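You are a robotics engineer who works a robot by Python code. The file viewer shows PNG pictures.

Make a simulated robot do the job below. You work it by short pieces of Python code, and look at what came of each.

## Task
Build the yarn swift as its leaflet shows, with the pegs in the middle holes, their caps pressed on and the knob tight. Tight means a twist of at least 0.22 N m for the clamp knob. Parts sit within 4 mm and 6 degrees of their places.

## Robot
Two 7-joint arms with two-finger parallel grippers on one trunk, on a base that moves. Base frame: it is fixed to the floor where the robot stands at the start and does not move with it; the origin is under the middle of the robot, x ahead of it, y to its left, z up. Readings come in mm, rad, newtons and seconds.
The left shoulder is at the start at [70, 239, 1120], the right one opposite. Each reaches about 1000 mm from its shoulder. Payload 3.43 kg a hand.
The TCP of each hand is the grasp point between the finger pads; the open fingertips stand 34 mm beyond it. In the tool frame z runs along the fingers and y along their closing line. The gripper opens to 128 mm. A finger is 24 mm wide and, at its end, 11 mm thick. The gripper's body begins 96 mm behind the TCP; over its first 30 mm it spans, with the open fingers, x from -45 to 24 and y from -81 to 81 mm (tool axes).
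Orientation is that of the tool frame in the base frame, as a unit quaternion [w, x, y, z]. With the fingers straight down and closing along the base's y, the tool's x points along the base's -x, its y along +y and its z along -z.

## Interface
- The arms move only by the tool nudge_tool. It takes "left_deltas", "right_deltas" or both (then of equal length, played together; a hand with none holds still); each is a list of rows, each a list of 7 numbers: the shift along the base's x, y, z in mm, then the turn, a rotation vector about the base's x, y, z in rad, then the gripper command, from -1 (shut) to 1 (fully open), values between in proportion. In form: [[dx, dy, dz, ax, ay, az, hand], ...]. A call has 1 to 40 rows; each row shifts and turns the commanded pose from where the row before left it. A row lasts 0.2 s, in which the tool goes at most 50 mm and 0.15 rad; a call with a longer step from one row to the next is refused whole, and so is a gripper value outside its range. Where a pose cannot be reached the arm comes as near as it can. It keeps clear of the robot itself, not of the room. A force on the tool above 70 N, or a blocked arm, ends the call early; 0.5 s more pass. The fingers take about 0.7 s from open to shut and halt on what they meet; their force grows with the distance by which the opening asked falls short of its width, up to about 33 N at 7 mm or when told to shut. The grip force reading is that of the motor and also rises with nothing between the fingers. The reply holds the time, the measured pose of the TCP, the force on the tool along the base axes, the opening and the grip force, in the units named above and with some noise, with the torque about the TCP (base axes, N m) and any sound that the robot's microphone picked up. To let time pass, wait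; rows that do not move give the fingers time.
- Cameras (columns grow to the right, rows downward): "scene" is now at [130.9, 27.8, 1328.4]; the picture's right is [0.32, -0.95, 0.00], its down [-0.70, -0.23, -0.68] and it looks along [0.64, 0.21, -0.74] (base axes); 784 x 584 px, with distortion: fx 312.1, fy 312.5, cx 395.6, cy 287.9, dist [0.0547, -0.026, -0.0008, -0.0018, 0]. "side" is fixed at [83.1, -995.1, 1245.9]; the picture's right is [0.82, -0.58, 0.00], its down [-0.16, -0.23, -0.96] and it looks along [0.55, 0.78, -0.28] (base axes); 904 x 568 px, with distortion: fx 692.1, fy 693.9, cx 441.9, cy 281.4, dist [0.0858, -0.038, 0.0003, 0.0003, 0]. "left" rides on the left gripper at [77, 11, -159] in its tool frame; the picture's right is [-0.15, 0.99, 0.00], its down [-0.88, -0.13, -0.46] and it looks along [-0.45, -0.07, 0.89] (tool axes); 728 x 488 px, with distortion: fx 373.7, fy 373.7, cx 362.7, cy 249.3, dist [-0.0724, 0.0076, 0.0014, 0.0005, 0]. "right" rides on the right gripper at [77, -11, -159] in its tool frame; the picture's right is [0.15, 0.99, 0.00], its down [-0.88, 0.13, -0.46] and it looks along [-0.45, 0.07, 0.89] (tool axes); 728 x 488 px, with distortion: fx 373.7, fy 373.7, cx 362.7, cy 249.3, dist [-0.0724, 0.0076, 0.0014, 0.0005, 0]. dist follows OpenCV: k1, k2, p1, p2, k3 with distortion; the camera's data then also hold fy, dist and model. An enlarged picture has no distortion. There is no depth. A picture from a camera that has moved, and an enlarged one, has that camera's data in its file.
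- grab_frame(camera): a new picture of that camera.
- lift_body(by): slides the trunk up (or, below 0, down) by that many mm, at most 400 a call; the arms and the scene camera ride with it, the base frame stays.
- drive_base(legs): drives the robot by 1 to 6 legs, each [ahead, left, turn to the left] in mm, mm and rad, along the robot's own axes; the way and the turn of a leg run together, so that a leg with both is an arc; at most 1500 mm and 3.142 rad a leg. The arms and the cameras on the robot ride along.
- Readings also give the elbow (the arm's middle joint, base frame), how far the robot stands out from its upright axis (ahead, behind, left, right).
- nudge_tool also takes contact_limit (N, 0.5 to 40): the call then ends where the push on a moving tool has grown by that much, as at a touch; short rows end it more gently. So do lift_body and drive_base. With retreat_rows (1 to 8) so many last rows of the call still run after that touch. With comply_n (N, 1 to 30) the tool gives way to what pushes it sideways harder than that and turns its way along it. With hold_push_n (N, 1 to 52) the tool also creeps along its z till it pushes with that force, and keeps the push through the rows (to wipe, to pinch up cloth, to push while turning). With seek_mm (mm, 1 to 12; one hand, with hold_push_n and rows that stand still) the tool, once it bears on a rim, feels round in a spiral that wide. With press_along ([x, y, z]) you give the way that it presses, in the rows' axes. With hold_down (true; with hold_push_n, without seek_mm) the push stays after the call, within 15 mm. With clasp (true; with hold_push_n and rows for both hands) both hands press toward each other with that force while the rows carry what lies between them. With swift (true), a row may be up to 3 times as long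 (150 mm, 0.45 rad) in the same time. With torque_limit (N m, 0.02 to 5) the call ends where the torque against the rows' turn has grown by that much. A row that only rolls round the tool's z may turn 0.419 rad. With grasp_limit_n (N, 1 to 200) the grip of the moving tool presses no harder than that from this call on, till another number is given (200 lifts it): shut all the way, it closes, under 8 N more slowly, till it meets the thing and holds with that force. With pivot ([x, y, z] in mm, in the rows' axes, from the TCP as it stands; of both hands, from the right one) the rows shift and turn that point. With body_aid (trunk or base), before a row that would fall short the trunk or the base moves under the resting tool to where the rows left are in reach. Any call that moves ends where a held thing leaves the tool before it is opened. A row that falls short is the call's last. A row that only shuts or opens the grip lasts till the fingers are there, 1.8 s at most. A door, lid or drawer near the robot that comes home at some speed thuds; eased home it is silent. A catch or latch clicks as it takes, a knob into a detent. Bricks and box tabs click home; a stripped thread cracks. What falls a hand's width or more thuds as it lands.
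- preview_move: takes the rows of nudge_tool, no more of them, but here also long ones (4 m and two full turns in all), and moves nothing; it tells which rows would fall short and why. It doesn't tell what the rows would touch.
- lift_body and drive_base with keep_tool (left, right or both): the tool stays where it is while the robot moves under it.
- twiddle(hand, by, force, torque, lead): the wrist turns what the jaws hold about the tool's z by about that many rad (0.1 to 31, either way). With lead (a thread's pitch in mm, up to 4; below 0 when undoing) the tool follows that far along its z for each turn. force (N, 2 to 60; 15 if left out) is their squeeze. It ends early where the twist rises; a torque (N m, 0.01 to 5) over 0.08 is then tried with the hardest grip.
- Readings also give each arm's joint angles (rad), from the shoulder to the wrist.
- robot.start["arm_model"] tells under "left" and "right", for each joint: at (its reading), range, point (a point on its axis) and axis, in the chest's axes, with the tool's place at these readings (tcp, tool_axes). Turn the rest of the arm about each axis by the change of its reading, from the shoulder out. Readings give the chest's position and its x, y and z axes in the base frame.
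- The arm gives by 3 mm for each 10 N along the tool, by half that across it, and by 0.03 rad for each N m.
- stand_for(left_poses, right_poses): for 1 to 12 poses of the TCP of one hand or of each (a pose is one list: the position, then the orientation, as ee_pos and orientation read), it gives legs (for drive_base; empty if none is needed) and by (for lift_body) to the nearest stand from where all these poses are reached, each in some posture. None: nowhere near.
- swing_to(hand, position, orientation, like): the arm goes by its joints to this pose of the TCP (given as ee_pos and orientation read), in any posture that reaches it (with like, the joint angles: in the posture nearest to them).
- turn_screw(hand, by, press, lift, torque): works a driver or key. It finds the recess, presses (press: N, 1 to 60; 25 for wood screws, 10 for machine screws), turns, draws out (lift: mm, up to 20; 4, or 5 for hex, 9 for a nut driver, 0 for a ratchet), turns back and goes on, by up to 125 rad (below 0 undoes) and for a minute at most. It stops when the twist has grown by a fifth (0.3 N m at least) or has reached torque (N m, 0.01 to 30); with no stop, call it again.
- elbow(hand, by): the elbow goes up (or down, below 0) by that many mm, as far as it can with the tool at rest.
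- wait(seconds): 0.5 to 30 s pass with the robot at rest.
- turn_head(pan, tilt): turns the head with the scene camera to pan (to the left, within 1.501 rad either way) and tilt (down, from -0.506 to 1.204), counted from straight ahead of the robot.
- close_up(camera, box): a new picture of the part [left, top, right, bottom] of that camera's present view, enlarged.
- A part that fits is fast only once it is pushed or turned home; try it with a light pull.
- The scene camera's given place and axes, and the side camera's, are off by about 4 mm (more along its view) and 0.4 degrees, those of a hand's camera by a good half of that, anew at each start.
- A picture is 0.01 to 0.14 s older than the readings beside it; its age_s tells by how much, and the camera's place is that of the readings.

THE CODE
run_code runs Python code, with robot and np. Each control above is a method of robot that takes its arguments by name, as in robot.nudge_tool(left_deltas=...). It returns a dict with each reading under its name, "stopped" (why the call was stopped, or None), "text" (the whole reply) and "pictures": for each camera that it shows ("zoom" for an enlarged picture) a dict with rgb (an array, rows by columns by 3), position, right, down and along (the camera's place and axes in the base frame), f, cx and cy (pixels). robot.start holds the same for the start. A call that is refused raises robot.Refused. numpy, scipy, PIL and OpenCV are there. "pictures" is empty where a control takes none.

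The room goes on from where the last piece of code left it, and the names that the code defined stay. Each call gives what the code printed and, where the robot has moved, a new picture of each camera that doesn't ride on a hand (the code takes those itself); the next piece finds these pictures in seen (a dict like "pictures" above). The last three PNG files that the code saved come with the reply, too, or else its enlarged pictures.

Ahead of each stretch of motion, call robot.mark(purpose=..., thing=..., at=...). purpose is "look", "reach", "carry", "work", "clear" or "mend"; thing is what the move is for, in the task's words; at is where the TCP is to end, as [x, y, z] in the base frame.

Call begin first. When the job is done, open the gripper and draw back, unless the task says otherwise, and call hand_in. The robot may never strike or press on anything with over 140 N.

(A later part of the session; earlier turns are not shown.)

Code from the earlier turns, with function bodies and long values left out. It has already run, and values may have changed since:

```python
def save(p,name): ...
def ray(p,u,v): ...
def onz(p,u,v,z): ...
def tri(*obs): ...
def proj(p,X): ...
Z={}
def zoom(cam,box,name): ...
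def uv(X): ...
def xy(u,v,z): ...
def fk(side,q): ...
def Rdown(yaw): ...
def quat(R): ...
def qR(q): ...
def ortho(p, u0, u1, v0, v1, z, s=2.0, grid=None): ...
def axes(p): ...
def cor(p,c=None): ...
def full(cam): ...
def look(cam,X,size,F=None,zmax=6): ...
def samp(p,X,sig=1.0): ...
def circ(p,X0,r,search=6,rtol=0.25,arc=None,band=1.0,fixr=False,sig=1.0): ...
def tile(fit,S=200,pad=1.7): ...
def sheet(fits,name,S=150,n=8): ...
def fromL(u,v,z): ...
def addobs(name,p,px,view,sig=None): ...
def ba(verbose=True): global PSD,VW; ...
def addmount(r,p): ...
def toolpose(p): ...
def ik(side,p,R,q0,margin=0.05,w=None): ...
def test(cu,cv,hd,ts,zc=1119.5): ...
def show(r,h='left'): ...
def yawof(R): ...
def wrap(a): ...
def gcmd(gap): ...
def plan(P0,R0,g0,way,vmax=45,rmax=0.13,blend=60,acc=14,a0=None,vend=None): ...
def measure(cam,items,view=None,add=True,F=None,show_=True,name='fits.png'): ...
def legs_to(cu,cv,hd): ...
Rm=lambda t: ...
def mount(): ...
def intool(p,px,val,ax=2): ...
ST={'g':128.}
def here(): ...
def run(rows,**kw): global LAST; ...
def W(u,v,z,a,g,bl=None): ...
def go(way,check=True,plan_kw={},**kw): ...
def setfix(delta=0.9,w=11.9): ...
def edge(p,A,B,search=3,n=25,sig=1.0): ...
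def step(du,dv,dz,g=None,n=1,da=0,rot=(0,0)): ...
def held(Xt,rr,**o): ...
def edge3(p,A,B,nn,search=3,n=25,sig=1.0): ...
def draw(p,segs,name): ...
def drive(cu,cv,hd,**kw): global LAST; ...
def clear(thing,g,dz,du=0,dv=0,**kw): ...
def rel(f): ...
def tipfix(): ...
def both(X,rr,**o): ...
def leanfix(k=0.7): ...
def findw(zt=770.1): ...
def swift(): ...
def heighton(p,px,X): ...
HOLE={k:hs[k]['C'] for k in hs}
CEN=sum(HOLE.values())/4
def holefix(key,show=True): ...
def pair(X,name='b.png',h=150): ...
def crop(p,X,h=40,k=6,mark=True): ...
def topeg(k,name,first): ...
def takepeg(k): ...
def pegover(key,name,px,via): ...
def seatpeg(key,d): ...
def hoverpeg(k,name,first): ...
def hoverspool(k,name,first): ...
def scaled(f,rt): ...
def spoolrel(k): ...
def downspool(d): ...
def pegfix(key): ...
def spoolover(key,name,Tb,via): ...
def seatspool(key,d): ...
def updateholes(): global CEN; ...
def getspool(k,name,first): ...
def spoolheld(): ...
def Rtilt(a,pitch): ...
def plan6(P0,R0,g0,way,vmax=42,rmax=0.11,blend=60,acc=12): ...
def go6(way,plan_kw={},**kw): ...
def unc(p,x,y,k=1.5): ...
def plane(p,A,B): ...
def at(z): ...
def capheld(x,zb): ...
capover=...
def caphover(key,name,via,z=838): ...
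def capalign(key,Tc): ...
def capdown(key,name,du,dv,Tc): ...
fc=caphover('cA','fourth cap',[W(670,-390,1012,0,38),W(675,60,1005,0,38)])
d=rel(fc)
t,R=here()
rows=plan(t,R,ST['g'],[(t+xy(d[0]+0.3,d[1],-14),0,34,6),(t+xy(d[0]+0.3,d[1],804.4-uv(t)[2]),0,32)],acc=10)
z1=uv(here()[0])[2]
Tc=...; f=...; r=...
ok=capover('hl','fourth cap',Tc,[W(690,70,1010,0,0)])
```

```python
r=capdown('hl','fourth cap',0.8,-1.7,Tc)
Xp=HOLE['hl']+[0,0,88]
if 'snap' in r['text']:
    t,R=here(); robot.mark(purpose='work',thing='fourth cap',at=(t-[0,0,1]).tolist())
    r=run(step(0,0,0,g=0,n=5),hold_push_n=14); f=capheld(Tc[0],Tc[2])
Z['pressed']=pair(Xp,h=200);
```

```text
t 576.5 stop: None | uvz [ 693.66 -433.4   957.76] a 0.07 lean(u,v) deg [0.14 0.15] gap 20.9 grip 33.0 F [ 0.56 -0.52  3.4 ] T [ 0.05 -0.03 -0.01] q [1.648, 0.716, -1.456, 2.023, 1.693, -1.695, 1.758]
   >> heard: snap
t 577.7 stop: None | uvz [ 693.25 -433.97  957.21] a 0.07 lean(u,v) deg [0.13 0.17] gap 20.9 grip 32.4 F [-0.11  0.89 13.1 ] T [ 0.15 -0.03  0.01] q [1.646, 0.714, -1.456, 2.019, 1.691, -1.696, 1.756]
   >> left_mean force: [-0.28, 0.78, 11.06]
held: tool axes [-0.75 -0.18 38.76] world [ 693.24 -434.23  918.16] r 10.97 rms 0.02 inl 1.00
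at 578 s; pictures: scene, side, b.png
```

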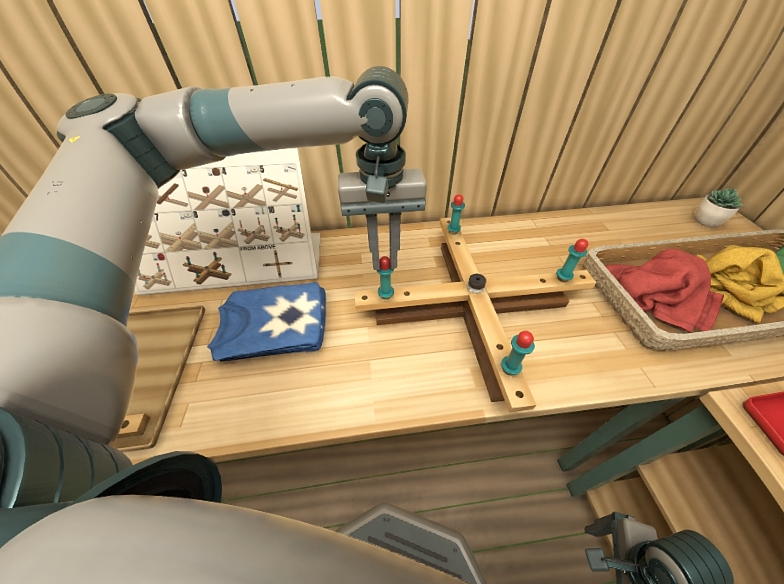

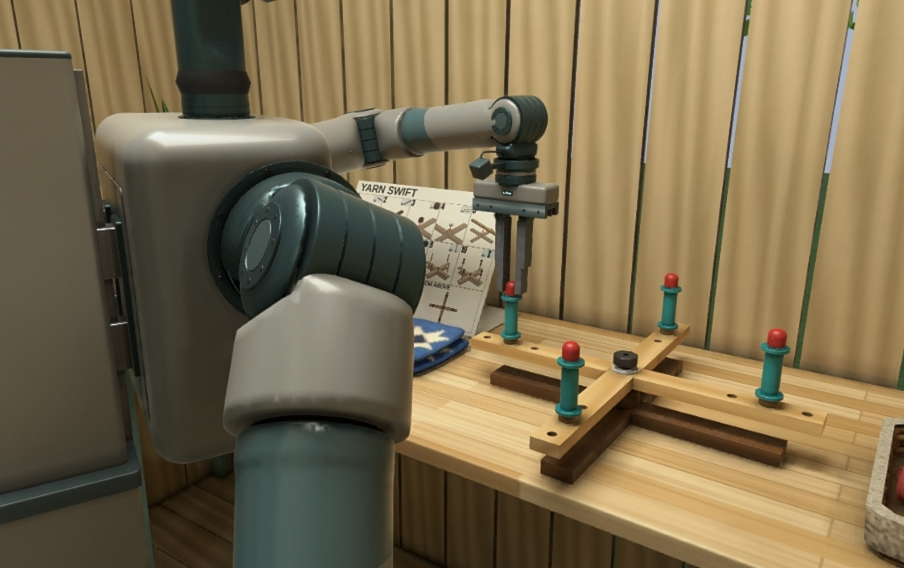

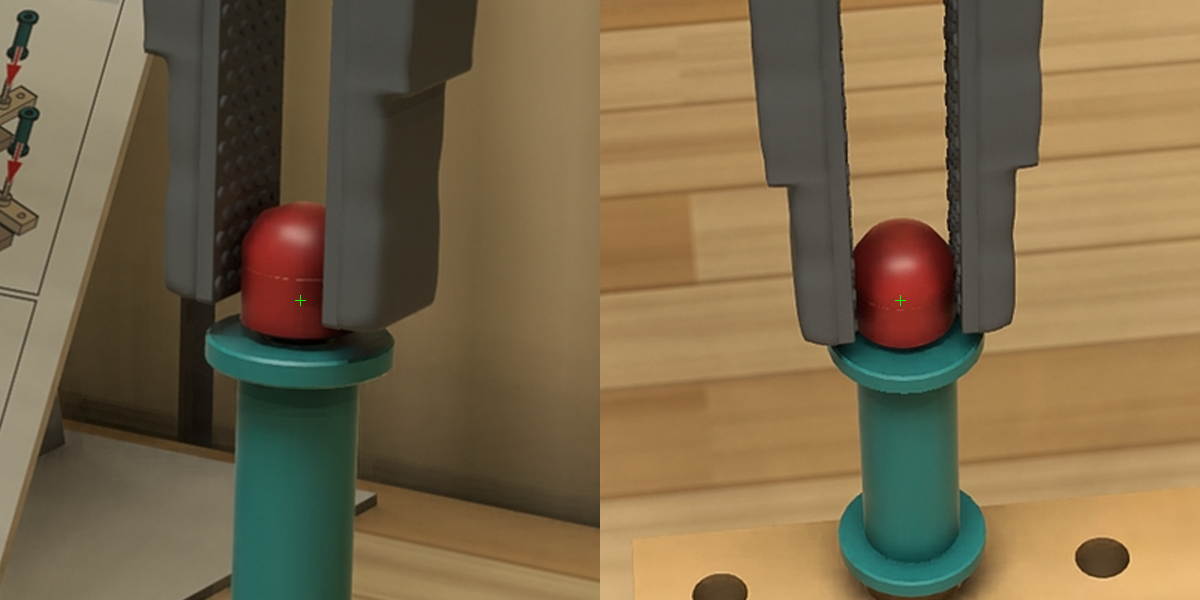

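```python
t,R=here()
robot.mark(purpose='work',thing='fourth cap',at=(t+[0,0,3]).tolist())
r=run(step(0,0,9,g=0,n=3),contact_limit=20)
Z['pulled']=pair(Xp,h=200);
```

```text
t 578.9 stop: None | uvz [ 693.05 -432.43  959.18] a 0.04 lean(u,v) deg [-0.03  0.17] gap 20.9 grip 33.3 F [-0.32 -0.31 -0.8 ] T [-0.02 -0.   -0.01] q [1.649, 0.717, -1.45, 2.023, 1.698, -1.7, 1.756]
at 579 s; pictures: scene, side, b.png
```

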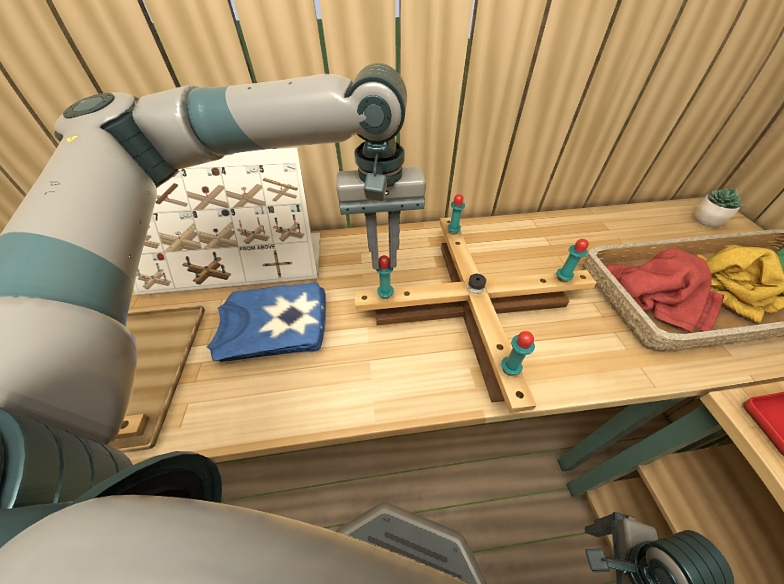

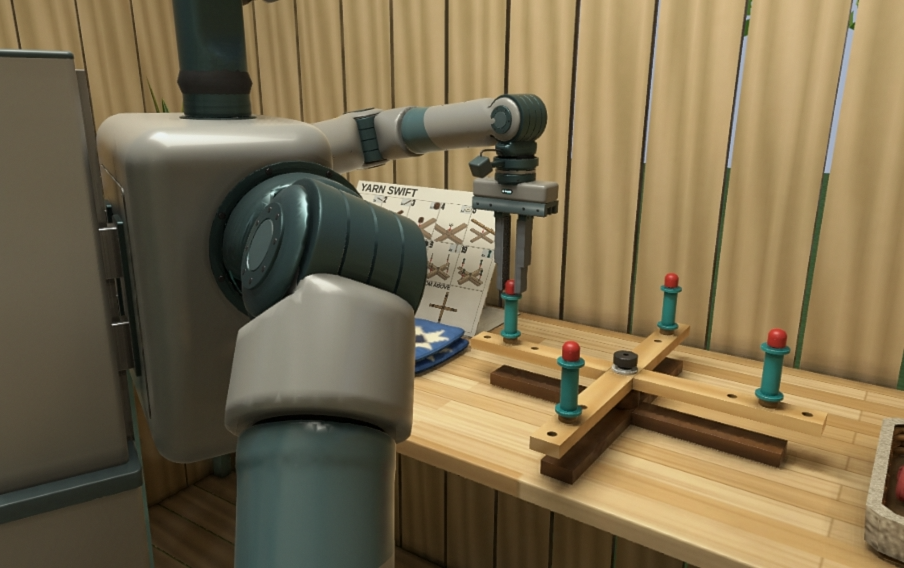

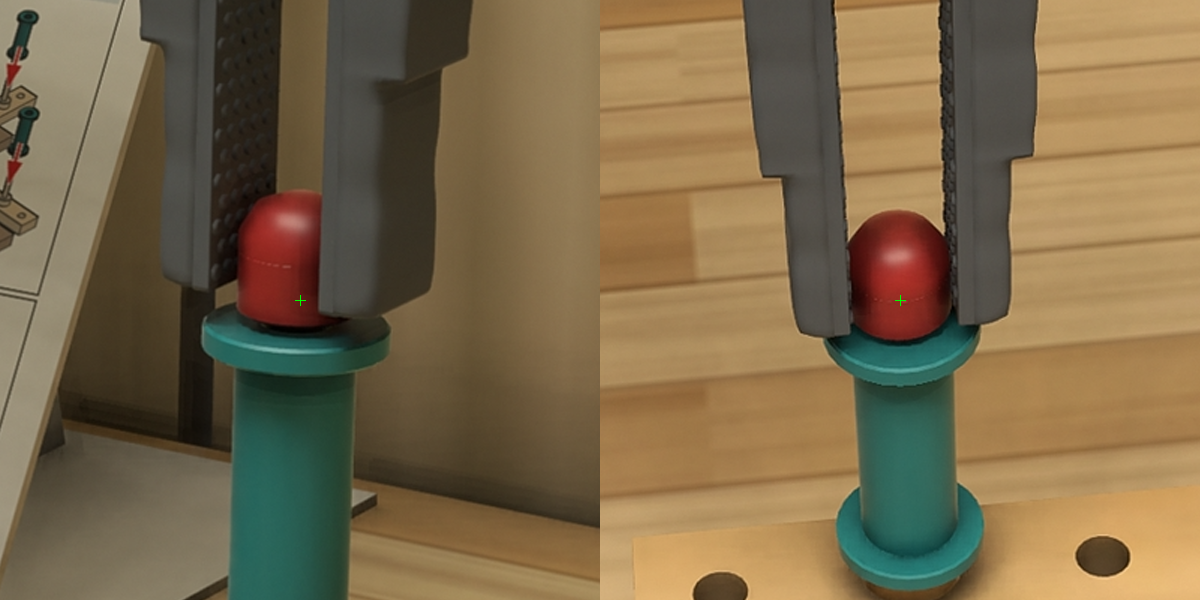

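```python
t,R=here()
robot.mark(purpose='work',thing='fourth cap',at=(t-[0,0,2]).tolist())
r=run(step(0,0,-3.2,g=0,n=1))
r=clear('fourth cap',44,75)
T=[];T2=[]
for k in ['hl','hf','hn','hr']:
    X=HOLE[k]+[0,0,52]
    p=look('side',X,130); T.append(crop(p,X,240,300/240)[:,130:470])
    p=look('scene',X,130); T2.append(crop(p,X,240,300/240)[:,130:470])
save(np.vstack([np.hstack(T),np.hstack(T2)]),'a.png')
X=CEN.copy(); X[2]=815
pa=look('side',X,120); pb=look('scene',X,120); save(np.hstack([crop(pa,X,240,300/240),crop(pb,X,240,300/240)]),'b.png')
save(robot.close_up(camera='side',box=[460,255,850,500])['pictures']['zoom'],'c.png')
```

```text
t 579.5 stop: None | uvz [ 693.99 -432.99  957.31] a -0.00 lean(u,v) deg [0.08 0.12] gap 20.9 grip 33.2 F [0.22 0.03 1.6 ] T [ 0.03 -0.05 -0.02] q [1.646, 0.716, -1.452, 2.025, 1.693, -1.698, 1.758]
t 581.4 stop: None | uvz [ 693.19 -432.78 1031.18] a 0.12 lean(u,v) deg [-0.04  0.14] gap 44.0 grip 0.0 F [-0.79 -0.14 -0.5 ] T [-0.   -0.04  0.  ] q [1.751, 0.695, -1.386, 1.965, 1.815, -1.792, 1.749]
at 581 s; pictures: scene, side, a.png, b.png, c.png
```

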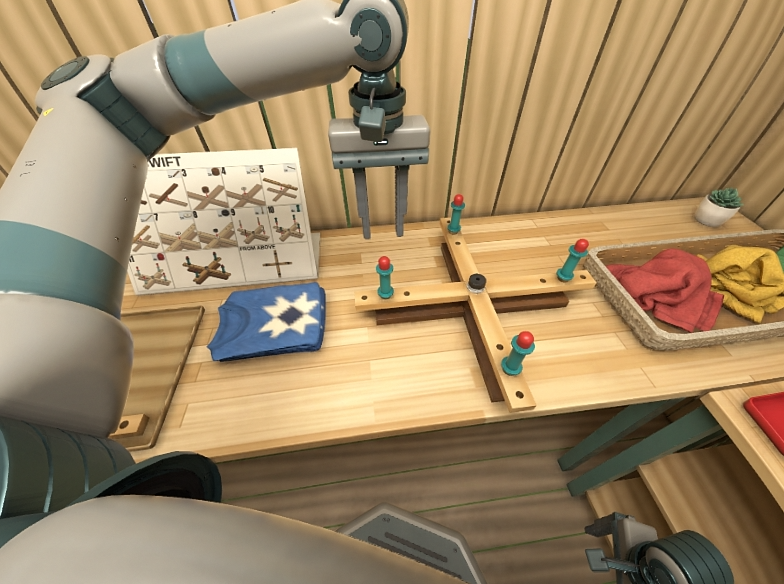

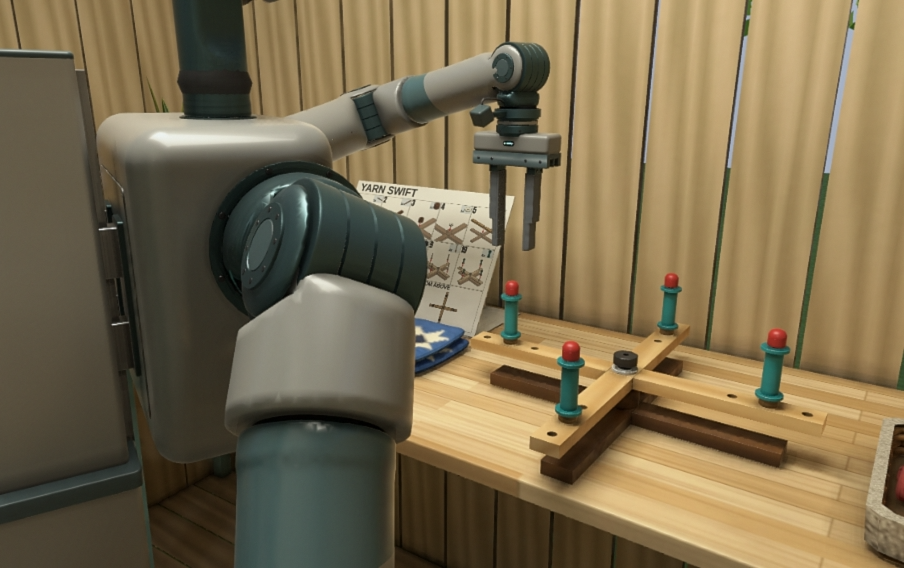

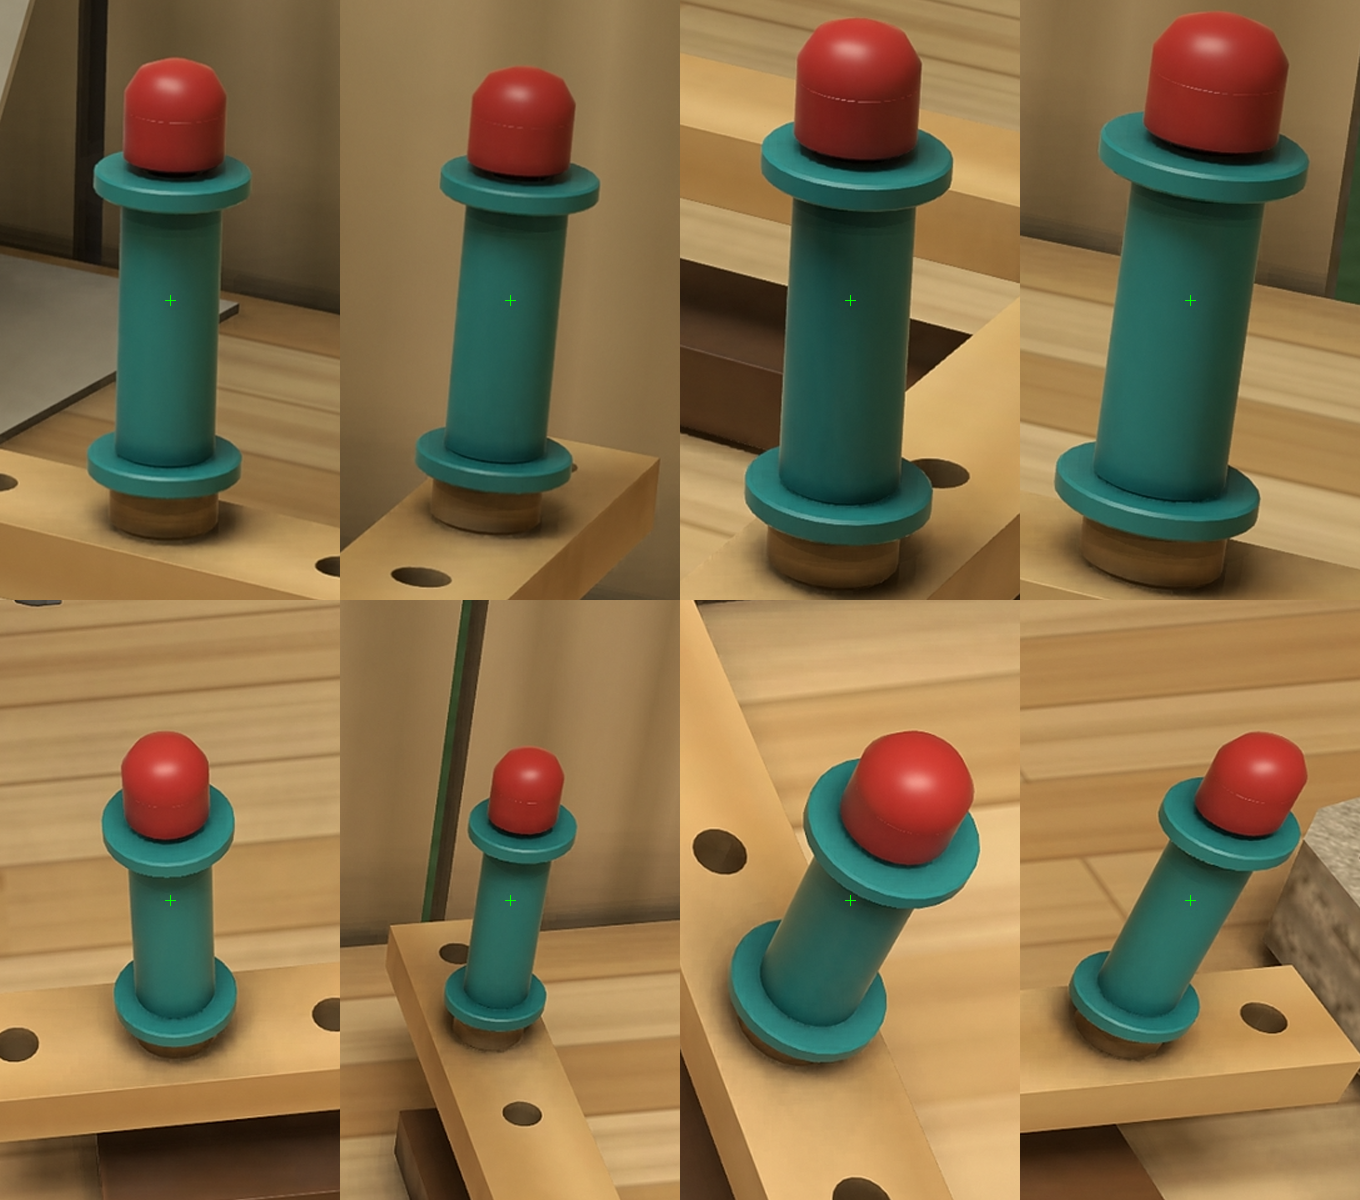

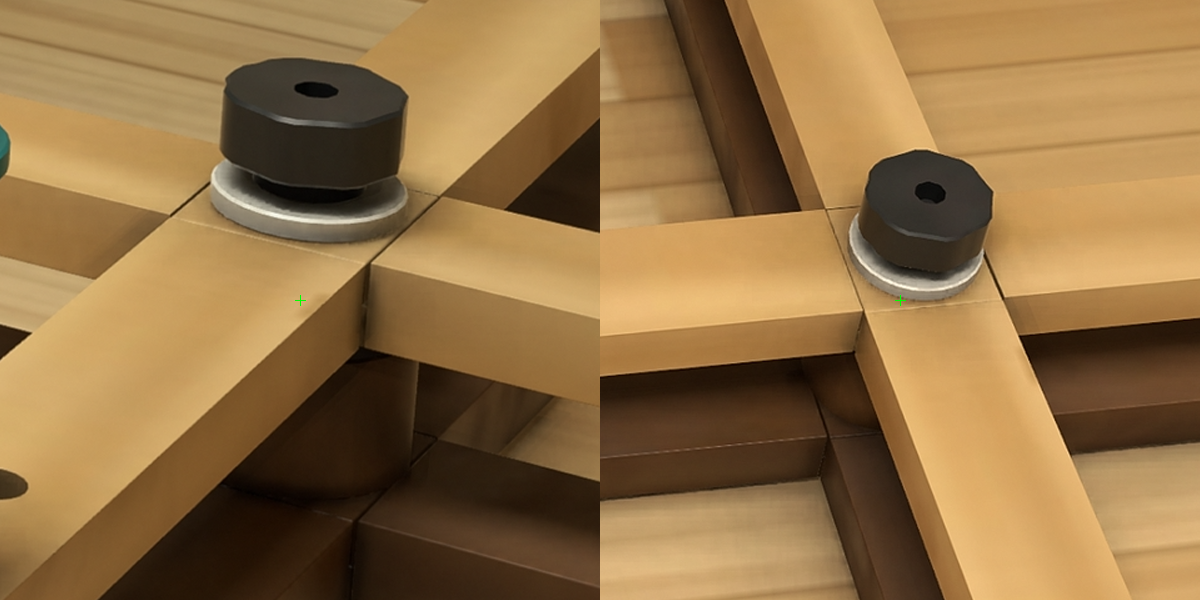

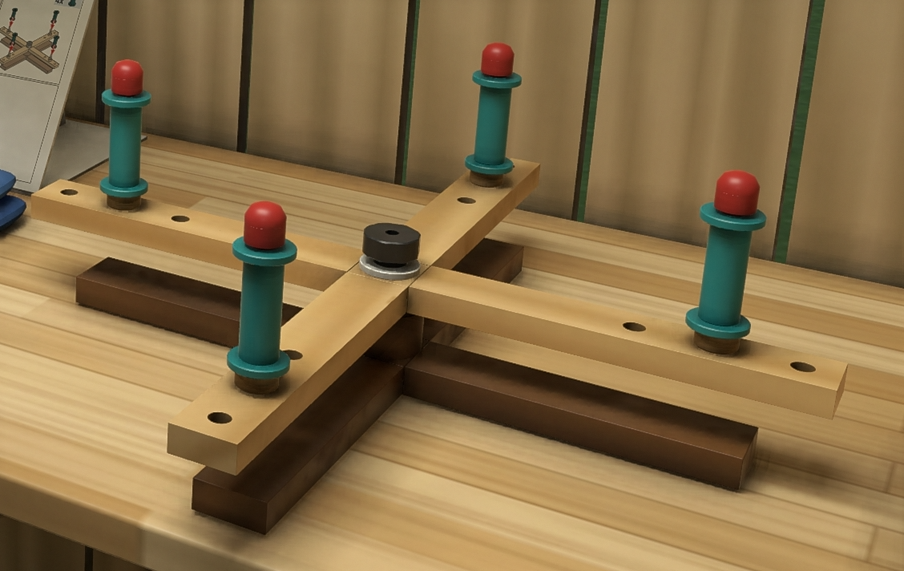

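```python
save(robot.close_up(camera='scene',box=[128,205,318,300])['pictures']['zoom'],'a.png')
save(robot.close_up(camera='scene',box=[135,150,315,260])['pictures']['zoom'],'c.png')
X=CEN.copy(); X[2]=860.3
try: Y=both(X,4.3,rtol=0.15,band=0.6)
except Exception as e: print(e)
save(robot.close_up(camera='scene',box=[128,205,318,300])['pictures']['zoom'],'b.png')
updateholes()
```

```text
both [ 694.61 -628.37  860.23] [0.19, 0.19] [(np.float64(4.25), np.float64(0.93)), (np.float64(4.21), np.float64(0.97))]
swift centre [ 694.82 -628.31] heading 0.32 from 7 holes, max err 0.69
at 581 s; pictures: c.png, a.png, b.png
```

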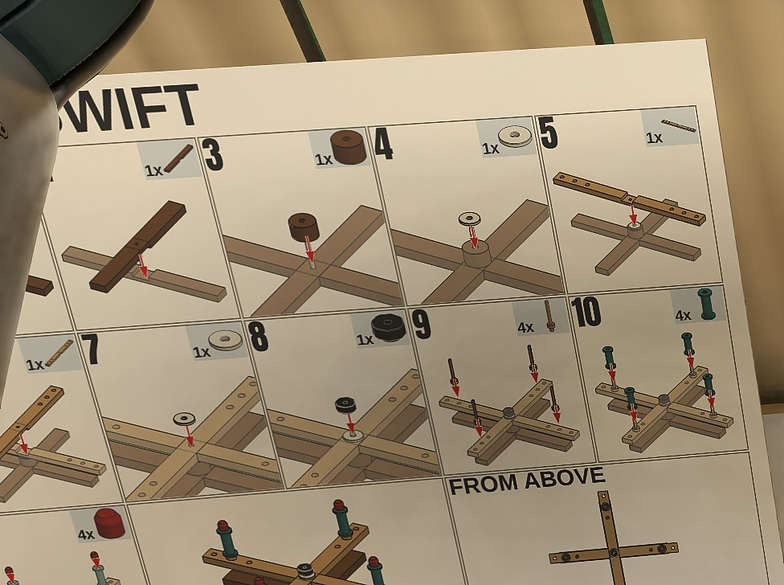

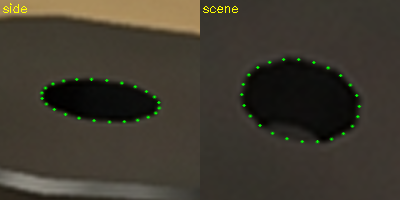

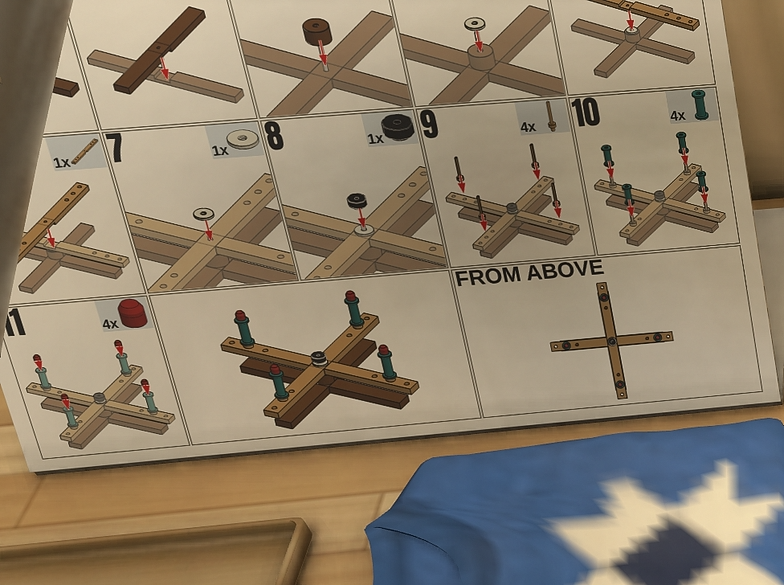

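```python
robot.mark(purpose='clear',thing='yarn swift',at=xy(665,-270,1075).tolist())
r=go([W(665,-270,1075,0,128)],plan_kw=dict(acc=12,vmax=40))
save(robot.close_up(camera='side',box=[460,255,850,500])['pictures']['zoom'],'c.png')
```

```text
t 584.1 stop: None | uvz [ 666.16 -270.71 1075.82] a -0.11 lean(u,v) deg [-0.14 -0.23] gap 128.2 grip 0.0 F [ 0.57 -0.2   0.5 ] T [-0.02 -0.03 -0.02] q [1.854, 1.072, -1.316, 2.182, 1.988, -1.888, 1.63]
at 584 s; pictures: scene, side, c.png
```

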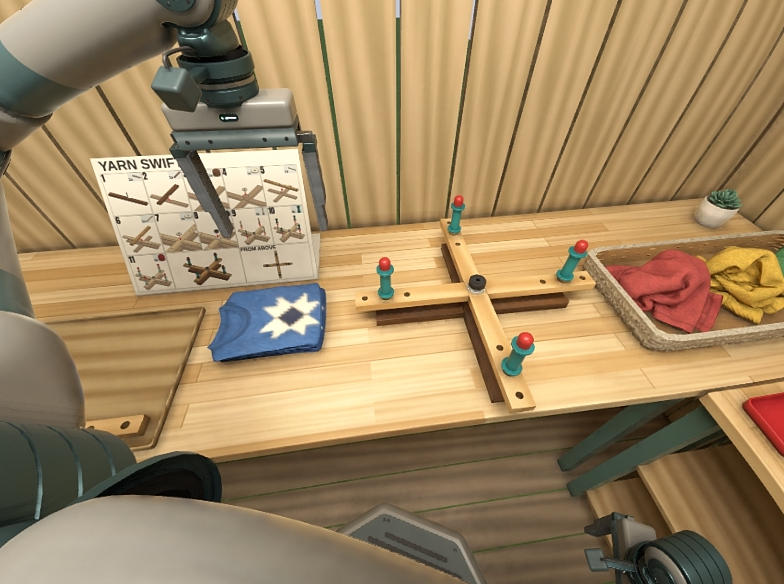

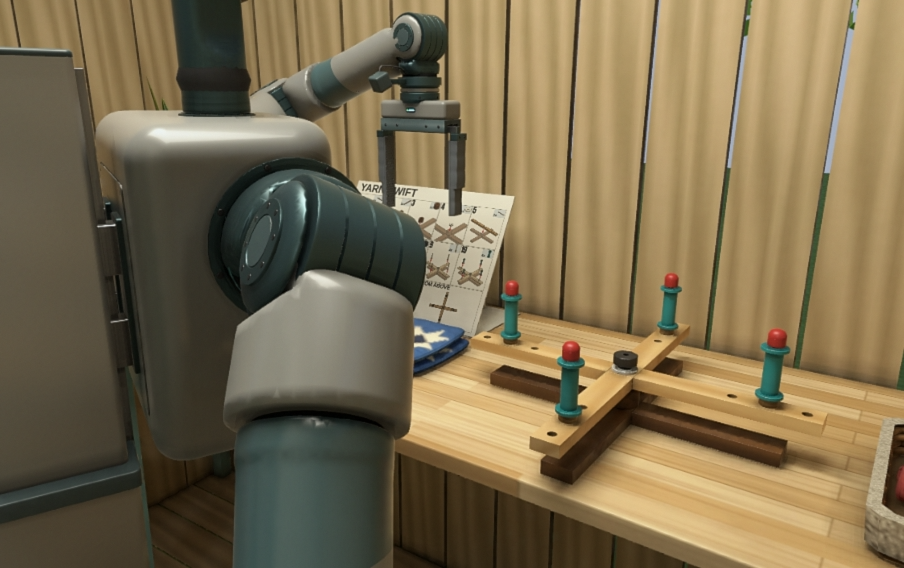

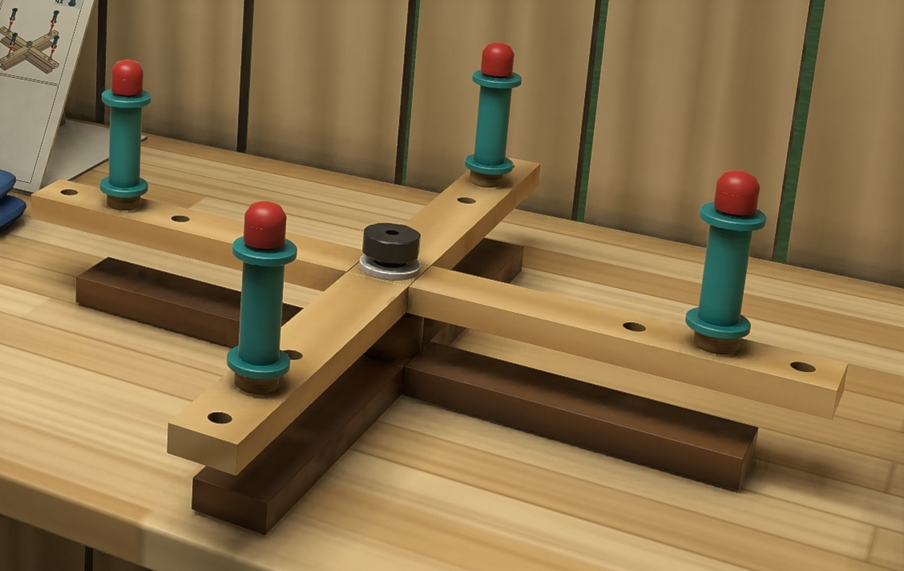

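Request:
hand_in()

```text
Handed in.
```

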